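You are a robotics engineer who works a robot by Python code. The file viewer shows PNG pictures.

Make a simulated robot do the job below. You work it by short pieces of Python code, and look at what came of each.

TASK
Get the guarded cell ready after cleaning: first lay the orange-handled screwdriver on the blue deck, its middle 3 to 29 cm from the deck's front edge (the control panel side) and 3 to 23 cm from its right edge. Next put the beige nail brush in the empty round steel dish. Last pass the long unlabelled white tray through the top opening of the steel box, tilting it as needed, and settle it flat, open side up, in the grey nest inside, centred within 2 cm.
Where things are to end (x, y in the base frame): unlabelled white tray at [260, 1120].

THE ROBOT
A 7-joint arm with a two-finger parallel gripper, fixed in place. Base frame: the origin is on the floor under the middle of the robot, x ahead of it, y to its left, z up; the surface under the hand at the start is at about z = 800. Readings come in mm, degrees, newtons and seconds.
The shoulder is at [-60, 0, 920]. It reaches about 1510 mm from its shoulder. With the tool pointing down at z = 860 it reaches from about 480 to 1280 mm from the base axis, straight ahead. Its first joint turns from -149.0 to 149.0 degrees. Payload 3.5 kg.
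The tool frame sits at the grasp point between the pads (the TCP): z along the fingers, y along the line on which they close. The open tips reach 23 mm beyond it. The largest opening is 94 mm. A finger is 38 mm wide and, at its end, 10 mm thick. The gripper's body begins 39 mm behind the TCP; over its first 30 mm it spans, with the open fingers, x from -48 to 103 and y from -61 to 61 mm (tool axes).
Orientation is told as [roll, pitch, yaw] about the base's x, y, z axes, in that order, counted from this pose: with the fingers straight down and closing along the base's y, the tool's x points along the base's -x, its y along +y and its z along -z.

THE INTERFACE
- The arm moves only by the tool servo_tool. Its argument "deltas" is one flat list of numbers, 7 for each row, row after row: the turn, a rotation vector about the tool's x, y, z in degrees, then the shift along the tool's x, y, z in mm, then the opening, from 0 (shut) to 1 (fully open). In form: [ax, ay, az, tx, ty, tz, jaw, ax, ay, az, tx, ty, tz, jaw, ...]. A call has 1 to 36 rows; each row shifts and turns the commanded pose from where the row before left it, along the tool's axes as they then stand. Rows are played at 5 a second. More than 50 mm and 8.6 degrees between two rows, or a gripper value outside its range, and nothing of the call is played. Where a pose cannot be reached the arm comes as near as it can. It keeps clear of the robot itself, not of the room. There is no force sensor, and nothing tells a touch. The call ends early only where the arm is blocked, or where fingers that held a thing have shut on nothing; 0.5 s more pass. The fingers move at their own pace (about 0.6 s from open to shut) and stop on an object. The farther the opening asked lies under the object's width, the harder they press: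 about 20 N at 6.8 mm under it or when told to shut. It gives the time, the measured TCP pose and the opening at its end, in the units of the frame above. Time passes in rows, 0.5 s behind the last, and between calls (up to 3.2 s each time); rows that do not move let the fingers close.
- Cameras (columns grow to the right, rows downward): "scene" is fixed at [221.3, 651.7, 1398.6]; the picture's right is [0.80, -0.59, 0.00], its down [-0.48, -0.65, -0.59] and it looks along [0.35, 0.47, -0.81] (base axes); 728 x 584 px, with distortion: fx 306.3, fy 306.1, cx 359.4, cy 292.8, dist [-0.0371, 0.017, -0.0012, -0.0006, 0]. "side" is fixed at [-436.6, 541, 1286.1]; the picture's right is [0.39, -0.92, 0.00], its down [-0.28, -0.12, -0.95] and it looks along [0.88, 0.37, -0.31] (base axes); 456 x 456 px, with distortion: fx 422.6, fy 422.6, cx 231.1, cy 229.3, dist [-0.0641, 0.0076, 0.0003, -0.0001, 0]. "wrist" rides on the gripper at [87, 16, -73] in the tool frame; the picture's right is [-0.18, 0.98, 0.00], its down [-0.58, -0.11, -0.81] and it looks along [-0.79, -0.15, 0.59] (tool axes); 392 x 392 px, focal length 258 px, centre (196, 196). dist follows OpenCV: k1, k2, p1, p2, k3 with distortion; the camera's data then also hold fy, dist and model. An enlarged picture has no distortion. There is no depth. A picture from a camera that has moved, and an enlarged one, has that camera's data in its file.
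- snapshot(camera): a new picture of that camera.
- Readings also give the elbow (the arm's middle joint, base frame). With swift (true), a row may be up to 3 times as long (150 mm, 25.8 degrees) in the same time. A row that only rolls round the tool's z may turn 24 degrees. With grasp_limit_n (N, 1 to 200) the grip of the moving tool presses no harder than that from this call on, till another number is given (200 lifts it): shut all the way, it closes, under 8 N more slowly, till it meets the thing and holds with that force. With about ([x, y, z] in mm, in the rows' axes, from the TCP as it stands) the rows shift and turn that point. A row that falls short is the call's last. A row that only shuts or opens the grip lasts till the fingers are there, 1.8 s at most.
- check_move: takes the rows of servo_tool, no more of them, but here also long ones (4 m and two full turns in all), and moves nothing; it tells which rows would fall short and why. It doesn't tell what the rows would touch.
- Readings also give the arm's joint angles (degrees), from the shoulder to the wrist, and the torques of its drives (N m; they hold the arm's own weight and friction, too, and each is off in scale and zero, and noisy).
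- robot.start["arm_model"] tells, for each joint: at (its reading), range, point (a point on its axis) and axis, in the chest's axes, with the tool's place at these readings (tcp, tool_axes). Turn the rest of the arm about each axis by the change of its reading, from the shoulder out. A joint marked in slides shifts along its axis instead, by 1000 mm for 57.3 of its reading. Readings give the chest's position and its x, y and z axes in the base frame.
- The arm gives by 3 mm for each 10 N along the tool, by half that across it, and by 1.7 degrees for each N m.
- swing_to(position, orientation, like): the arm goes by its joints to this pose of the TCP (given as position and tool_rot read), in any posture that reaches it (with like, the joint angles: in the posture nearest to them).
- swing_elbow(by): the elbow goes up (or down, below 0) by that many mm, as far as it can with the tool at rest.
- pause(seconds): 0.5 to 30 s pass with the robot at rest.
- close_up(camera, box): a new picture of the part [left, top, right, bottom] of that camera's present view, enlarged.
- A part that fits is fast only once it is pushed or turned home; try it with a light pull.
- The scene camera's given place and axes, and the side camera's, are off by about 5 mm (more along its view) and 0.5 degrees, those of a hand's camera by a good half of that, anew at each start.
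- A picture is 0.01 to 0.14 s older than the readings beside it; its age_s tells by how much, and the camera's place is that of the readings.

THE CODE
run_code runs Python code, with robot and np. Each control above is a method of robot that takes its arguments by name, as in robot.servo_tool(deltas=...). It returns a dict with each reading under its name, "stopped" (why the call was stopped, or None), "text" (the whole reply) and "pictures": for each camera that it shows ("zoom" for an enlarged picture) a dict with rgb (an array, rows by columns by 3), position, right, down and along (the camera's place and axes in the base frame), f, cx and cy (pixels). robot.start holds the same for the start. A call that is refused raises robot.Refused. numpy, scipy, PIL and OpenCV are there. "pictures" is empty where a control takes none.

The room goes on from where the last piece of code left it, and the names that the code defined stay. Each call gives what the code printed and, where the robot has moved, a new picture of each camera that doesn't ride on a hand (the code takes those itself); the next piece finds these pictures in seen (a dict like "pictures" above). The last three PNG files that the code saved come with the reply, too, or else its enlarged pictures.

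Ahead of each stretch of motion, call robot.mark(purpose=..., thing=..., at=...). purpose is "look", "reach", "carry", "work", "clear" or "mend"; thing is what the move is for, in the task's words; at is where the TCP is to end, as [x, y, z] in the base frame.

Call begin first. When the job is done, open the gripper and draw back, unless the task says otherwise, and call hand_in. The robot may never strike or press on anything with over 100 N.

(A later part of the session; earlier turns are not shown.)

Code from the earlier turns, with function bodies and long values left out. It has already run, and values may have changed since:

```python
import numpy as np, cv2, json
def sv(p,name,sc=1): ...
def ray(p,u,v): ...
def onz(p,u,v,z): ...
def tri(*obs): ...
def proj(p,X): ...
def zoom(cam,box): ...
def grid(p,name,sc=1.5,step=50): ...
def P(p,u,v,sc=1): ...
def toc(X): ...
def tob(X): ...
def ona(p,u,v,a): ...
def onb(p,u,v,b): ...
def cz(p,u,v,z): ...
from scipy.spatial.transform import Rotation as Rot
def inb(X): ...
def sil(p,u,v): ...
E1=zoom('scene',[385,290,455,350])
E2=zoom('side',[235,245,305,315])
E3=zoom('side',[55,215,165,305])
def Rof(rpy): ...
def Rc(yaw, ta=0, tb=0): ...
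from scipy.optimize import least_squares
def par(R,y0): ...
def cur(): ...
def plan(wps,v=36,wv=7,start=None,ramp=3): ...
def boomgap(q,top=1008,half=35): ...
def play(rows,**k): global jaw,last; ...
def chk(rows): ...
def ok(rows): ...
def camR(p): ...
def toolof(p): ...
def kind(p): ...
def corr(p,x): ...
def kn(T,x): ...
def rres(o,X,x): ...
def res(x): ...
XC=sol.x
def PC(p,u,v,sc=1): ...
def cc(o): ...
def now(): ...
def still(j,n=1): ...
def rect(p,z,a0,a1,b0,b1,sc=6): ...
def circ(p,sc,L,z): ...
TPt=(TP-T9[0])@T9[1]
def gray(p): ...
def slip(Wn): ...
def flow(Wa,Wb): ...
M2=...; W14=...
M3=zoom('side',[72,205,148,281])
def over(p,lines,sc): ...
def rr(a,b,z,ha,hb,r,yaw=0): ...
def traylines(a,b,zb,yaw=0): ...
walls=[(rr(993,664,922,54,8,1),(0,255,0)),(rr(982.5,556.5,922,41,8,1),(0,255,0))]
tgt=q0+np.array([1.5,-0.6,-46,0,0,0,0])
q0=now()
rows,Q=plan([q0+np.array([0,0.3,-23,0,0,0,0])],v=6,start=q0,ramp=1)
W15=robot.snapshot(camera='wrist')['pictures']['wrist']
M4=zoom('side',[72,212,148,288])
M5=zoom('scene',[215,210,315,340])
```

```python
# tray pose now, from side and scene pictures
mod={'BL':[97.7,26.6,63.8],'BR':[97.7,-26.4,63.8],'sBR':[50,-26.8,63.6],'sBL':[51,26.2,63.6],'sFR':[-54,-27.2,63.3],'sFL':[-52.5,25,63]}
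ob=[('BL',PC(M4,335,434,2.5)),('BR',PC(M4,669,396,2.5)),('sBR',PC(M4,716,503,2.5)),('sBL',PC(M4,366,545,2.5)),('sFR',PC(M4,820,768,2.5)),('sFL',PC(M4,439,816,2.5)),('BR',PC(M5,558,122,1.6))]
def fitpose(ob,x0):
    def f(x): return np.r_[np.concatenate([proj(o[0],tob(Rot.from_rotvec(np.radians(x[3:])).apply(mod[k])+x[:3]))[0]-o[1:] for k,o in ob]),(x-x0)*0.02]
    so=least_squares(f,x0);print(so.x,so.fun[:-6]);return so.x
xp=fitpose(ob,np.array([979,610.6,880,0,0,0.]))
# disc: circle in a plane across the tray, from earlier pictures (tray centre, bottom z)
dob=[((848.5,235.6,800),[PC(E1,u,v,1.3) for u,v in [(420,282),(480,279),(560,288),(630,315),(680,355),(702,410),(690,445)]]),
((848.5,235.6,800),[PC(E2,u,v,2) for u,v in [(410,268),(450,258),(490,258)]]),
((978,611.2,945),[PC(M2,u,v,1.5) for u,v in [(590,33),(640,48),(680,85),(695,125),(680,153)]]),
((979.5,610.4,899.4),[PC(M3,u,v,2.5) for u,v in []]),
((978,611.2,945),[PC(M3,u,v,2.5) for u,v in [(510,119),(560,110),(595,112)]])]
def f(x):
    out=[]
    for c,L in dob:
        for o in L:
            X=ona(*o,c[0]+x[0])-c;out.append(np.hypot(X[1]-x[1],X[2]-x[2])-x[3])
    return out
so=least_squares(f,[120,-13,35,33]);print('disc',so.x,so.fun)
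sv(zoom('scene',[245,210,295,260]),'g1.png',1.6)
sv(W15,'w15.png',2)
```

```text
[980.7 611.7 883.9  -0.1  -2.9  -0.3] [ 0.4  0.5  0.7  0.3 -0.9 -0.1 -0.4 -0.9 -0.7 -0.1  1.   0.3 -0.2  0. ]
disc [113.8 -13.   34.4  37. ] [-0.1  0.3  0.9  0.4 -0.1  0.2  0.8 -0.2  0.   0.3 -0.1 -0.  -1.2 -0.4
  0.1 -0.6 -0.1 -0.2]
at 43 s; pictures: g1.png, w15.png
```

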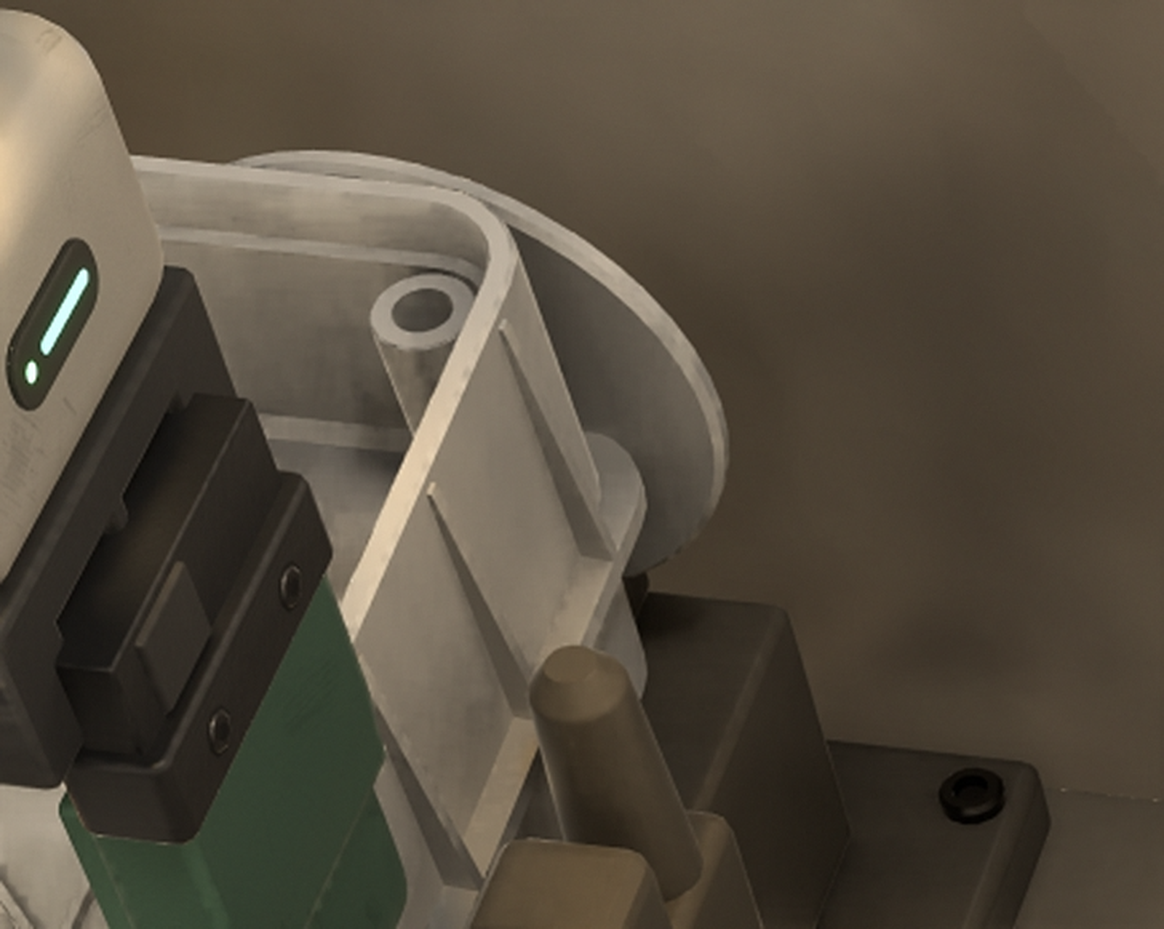

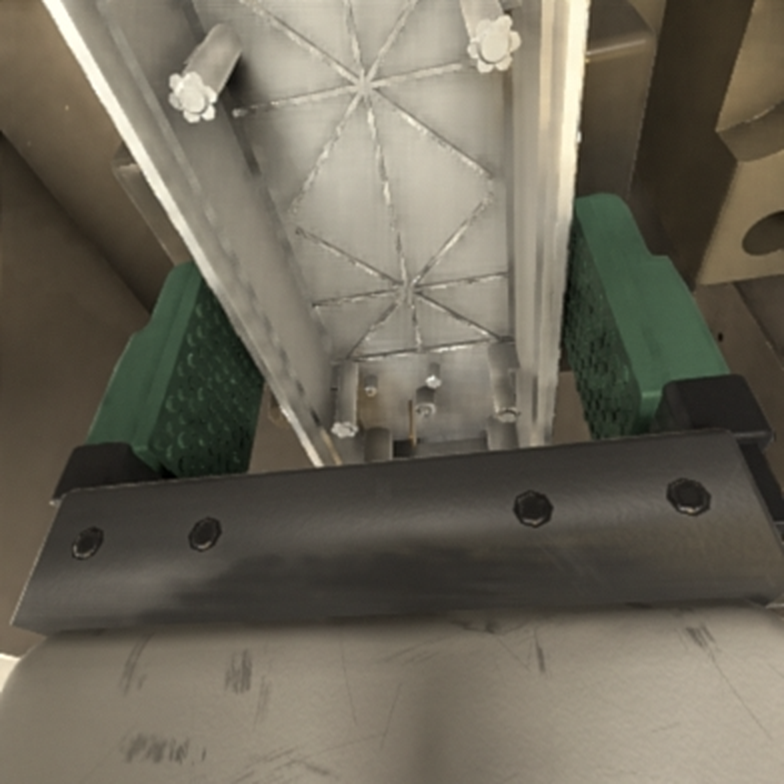

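```python
fe14=np.array([(236,131),(620,65),(452,102),(510,356),(433,530),(630,513),(541,467),(486,253)],np.float32)
fe15=np.array([(192,97),(493,43),(364,84),(407,291),(345,429),(507,415),(433,381),(389,205)],np.float32)
def inhand(Wn,fe,sc):
    p1=(fe+.5)/sc-.5;Tn=toolof(Wn);q=corr(Wn,XC);c=np.array([0,0,75.5])
    def f(x):
        X=Rot.from_rotvec(np.radians(x[3:])).apply(TPt[:7]-c)+c+x[:3]
        return (proj(q,X@Tn[1].T+Tn[0])-p1[:7]).ravel()
    so=least_squares(f,np.zeros(6));print(so.x.round(2).tolist(),np.abs(so.fun).max());return so.x
x14=inhand(W14,fe14,2.5);x15=inhand(W15,fe15,2)
print(x15-x14, now())
```

```text
[-1.74, 0.01, 9.4, -0.2, -0.26, 0.11] 0.8197873045706672
[-4.87, -0.35, 9.75, 0.16, -3.27, 0.02] 0.4533228887317762
[-3.1 -0.4  0.4  0.4 -3.  -0.1] [978.2 611.1 966.5  44.8   0.5  -0.1   0. ]
at 43 s; pictures: none, as the robot has not moved
```

```python
robot.mark(purpose='mend',thing='long unlabelled white tray',at=tob([976.3,610.5,960]).round().tolist())
Qs=np.array([(978.7,610.5,960.4,44.9,.3,0,0),(978.2,610.5,967.5,44.9,.3,0,0),(974,610.5,969,44.9,.3,.4,0),(974.3,610.5,967,44.9,.3,1.4,0),(975.6,610.5,963.3,44.9,.3,2.5,0),(976.3,610.5,960.2,44.9,.3,3,0)])
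def torows(Q):
    rows=[]
    for q0,q1 in zip(Q[:-1],Q[1:]):
        Ra,Rb=Rc(*q0[3:6]),Rc(*q1[3:6])
        rows.append(np.r_[np.degrees(Rot.from_matrix(Ra.T@Rb).as_rotvec()),Ra.T@tob(q1[:3]-q0[:3]),q1[6]])
    return np.array(rows)
play(torows(Qs));print(now())
W16=robot.snapshot(camera='wrist')['pictures']['wrist'];flow(W15,W16)
M4=zoom('side',[72,212,148,288]);M5=zoom('scene',[215,210,315,340])
sv(over(M4,traylines(976,610.6,876.5)+walls,2.5),'g2.png')
sv(over(M5,traylines(976,610.6,876.5)+walls,1.6),'g3.png')
sv(zoom('side',[295,335,365,405]),'g1.png')
```

```text
stopped None cell [977.4 610.4 963.   45.3   0.4   3.    0. ] w 80.6 q [-73.8, 100.5, 18.0, 19.3, 1.9, -102.9, 28.9] tq [0.08, 41.91, 7.0, 2.99, -0.22, 1.12, -0.4]
[976.  610.6 963.1  45.3   0.4   3.    0. ]
flow px [0.15000000596046448, -0.25999999046325684]
at 45 s; pictures: scene, side, g2.png, g3.png, g1.png
```

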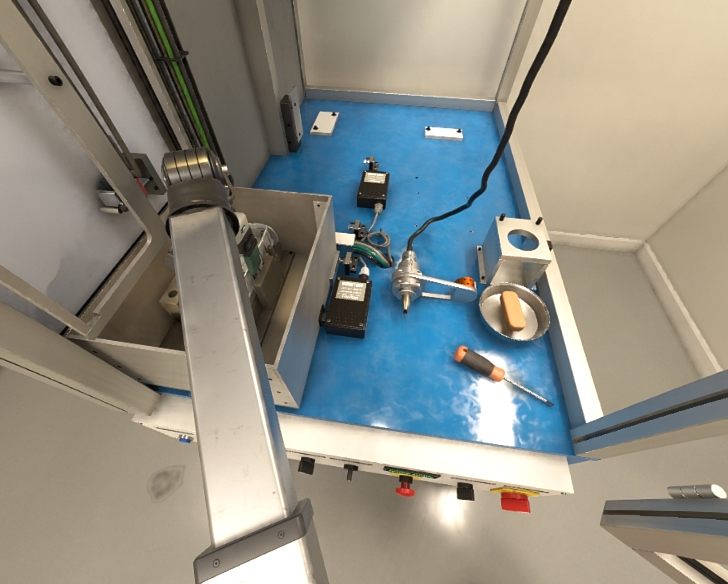

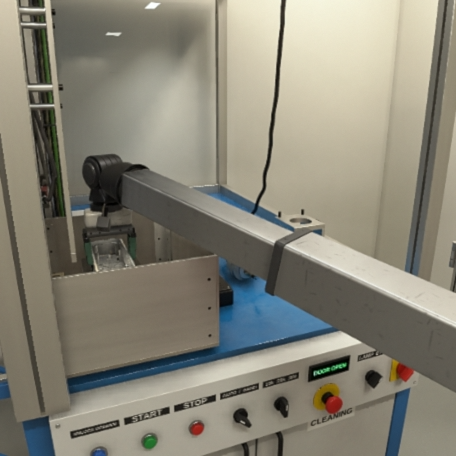

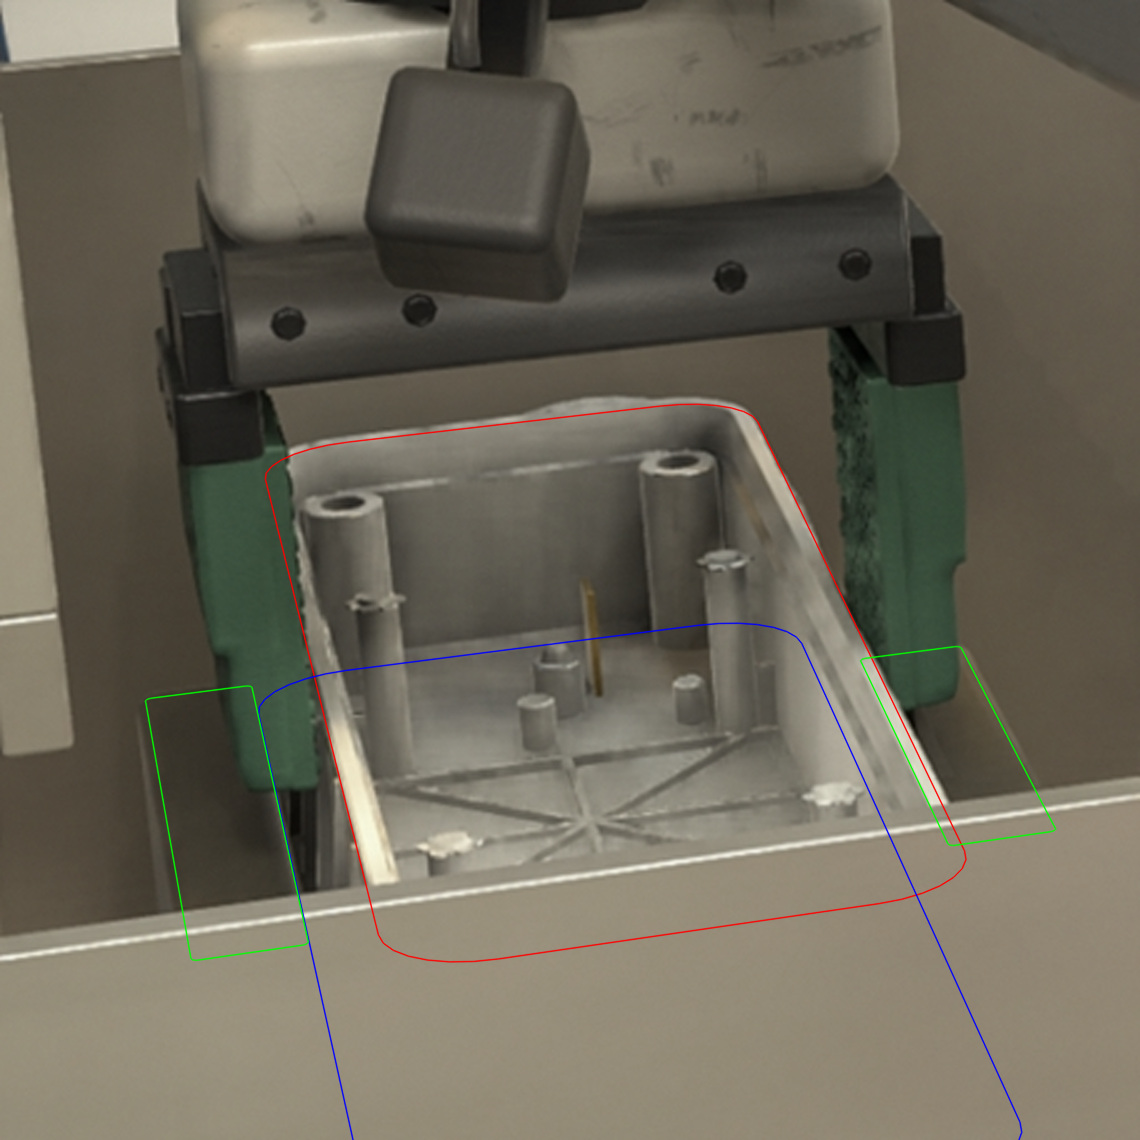

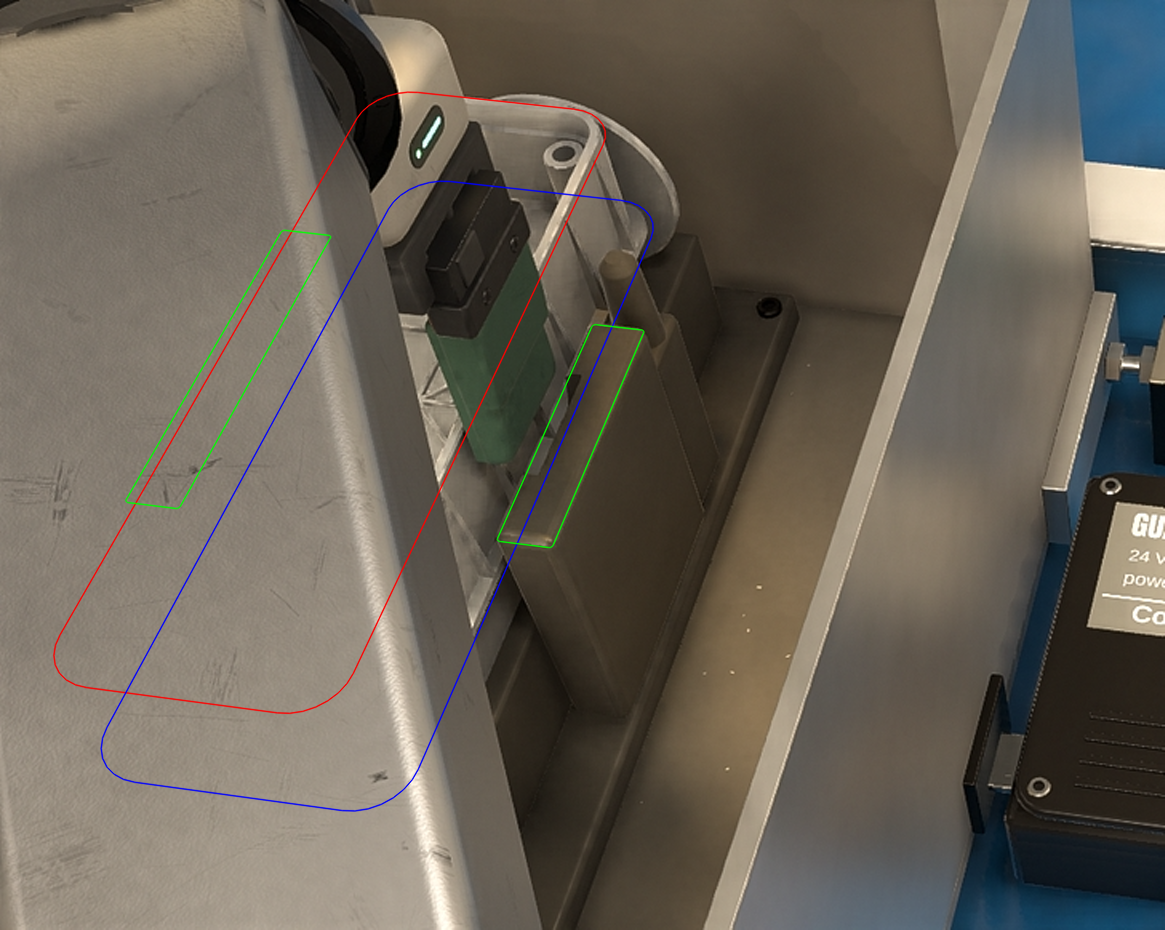

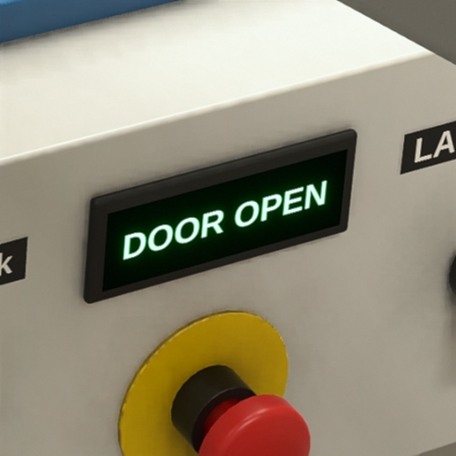

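```python
q0=now();q0[6]=1
rows,Q=plan([(977,608,1010,45,0,1.5,1),(962,560,1072,45,0,0,1),(915,410,1085,45,0,-1,1)],v=34,start=q0,ramp=2)
if ok(rows):
    robot.mark(purpose='clear',thing='long unlabelled white tray',at=tob([915,410,1085]).round().tolist())
    play(np.vstack([still(1),still(1),rows]))
    M6=zoom('side',[72,212,148,288]);M7=zoom('scene',[170,215,310,365])
    sv(M6,'g2.png',2.5)
    sv(M7,'g3.png',1.6)
    M8=zoom('scene',[380,240,620,470]);sv(M8,'g1.png',1.5)
```

```text
every row is in reach
stopped None cell [ 915.   409.4 1082.3   45.     0.    -0.7    1. ] w 93.8 q [-65.9, 108.2, 14.8, 16.0, -0.2, -107.5, 20.9] tq [-0.33, 41.47, 10.84, 6.14, -0.22, 0.73, -0.42]
at 48 s; pictures: scene, side, g2.png, g3.png, g1.png
```

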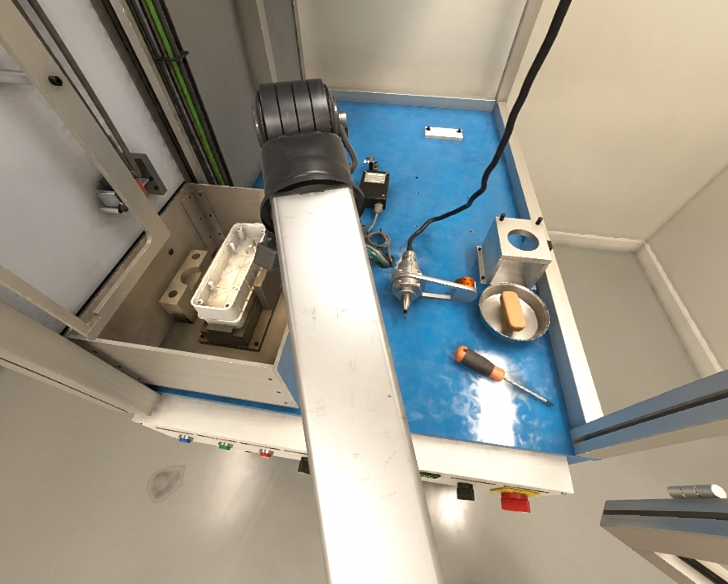

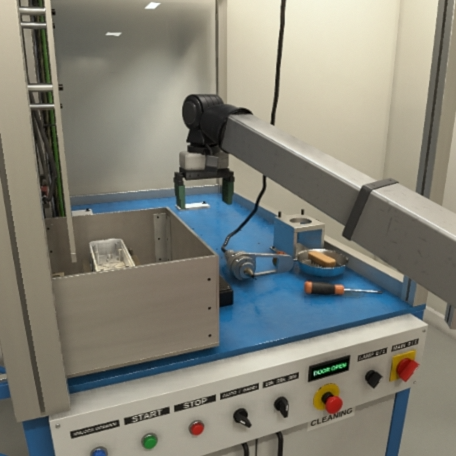

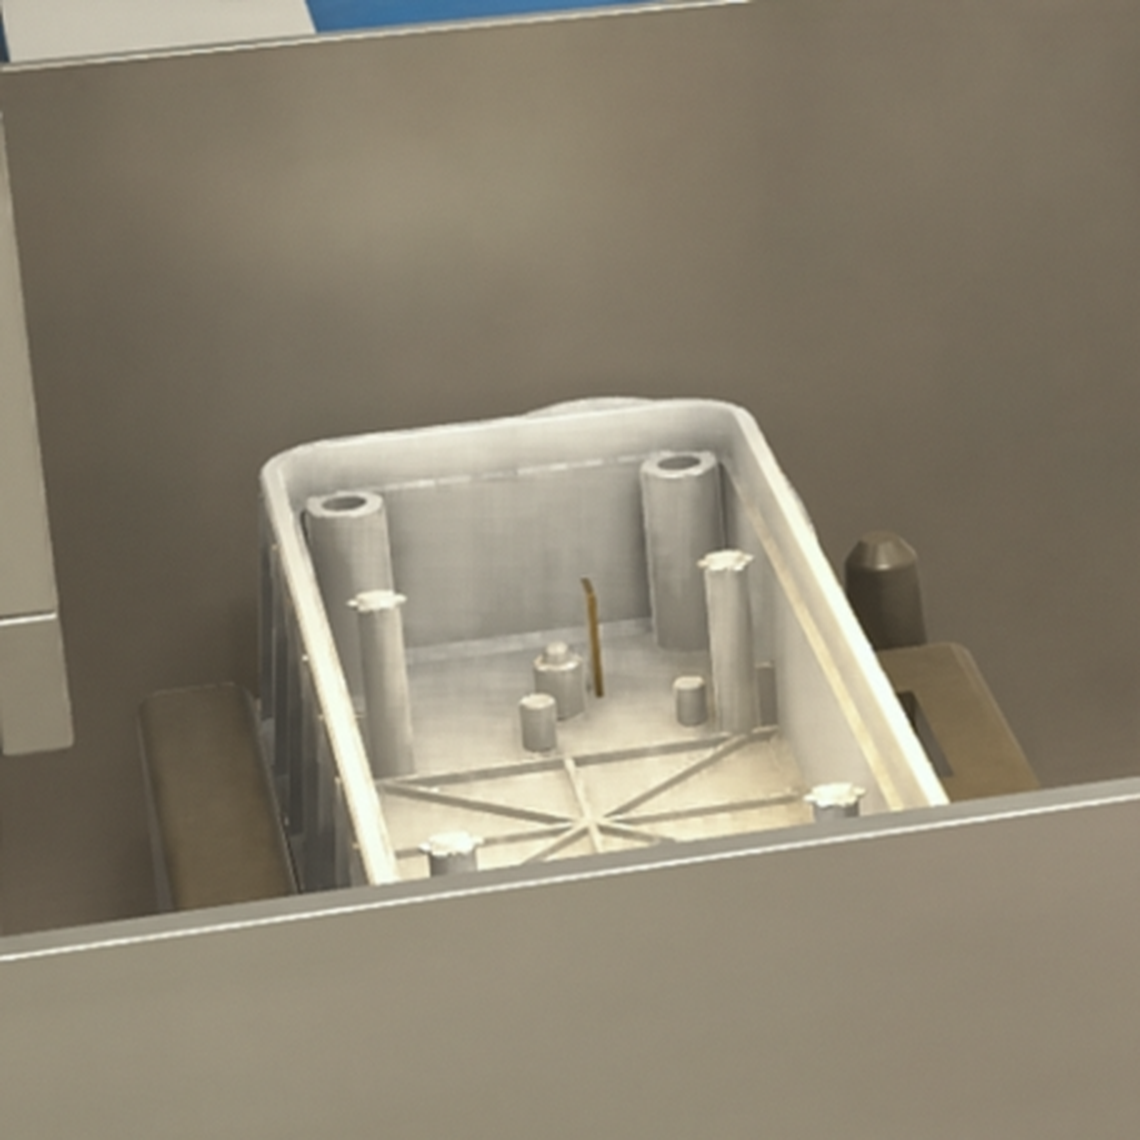

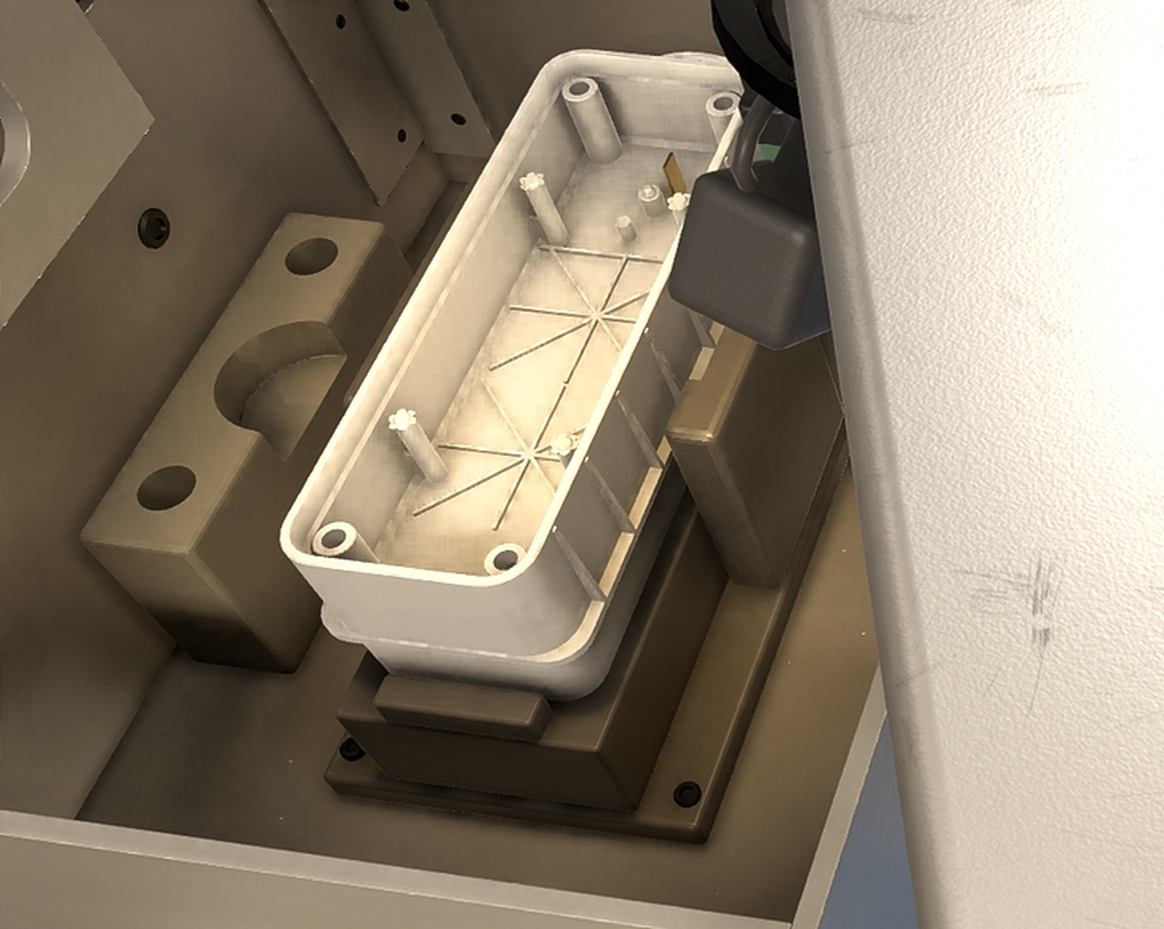

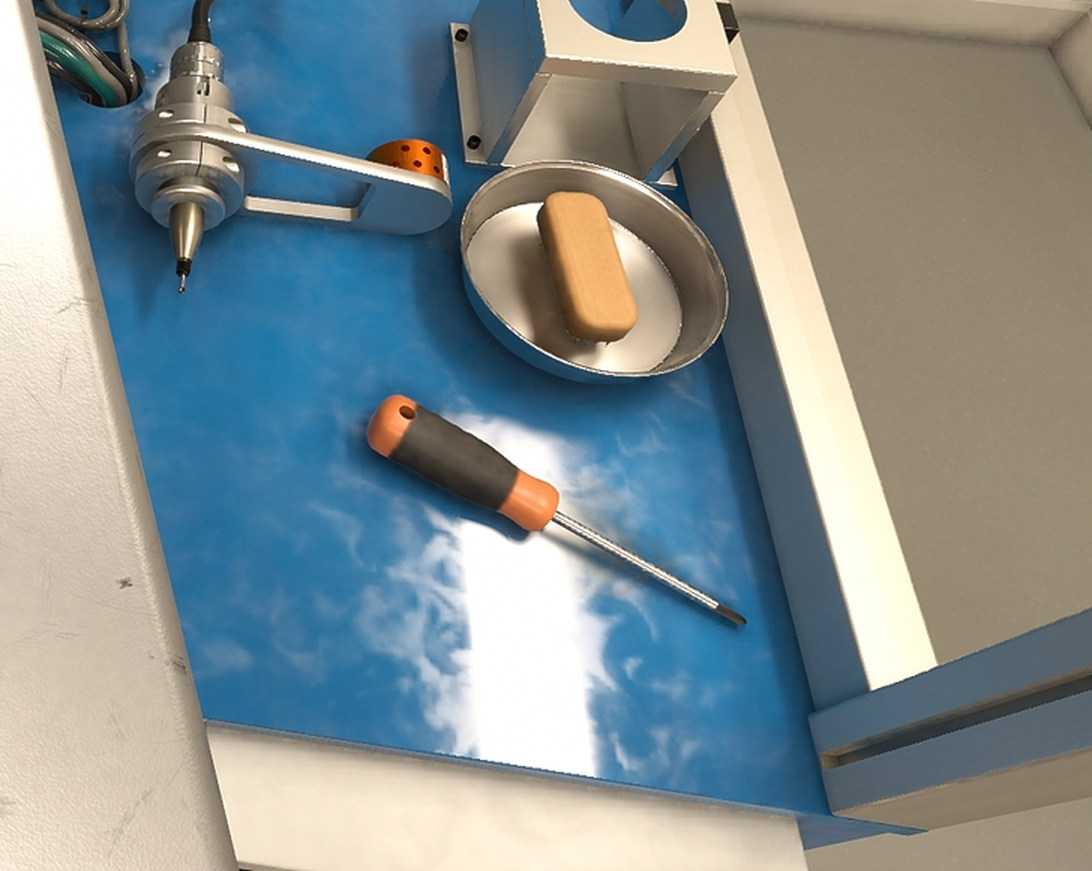

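```python
mod['FR']=[-98,-26.6,64];mod['FL']=[-98,26.2,64]
ob=[('BL',PC(M6,344,503,2.5)),('BR',PC(M6,680,462,2.5)),('sBR',PC(M6,725,559,2.5)),('sBL',PC(M6,377,599,2.5)),('sFR',PC(M6,835,793,2.5)),('sFL',PC(M6,451,842,2.5)),
('BL',PC(M7,580,89,1.6)),('BR',PC(M7,723,103,1.6)),('FL',PC(M7,334,539,1.6)),('FR',PC(M7,505,560,1.6)),('sFL',PC(M7,402,419,1.6)),('sBL',PC(M7,532,182,1.6))]
xp=fitpose(ob,np.array([976,610.6,877,0,0,0.]));print('tray base',tob(xp[:3]))
m=(cz(*PC(M8,746,624,1.5),806)+cz(*PC(M8,372,418,1.5),818))/2
print('screwdriver middle: from front',m[0]-745.5,'from right (outer, rail)',m[1]+107,m[1]+66)
```

```text
[974.8 611.  878.    0.1   0.1   0.2] [ 0.4 -0.1 -0.4  0.6 -0.6 -0.6 -0.7 -0.3 -1.3 -0.2  1.7  0.1  0.5 -0.4
  0.8  0.6 -0.6 -0.3 -0.7  0.5  1.6  0.9 -0.8 -0.1]
tray base [ 257.3 1121.4  878. ]
screwdriver middle: from front 124.96458392943521 from right (outer, rail) 158.5937614503299 117.5937614503299
at 48 s; pictures: none, as the robot has not moved
```

Request:
hand_in()

```text
Handed in.
```

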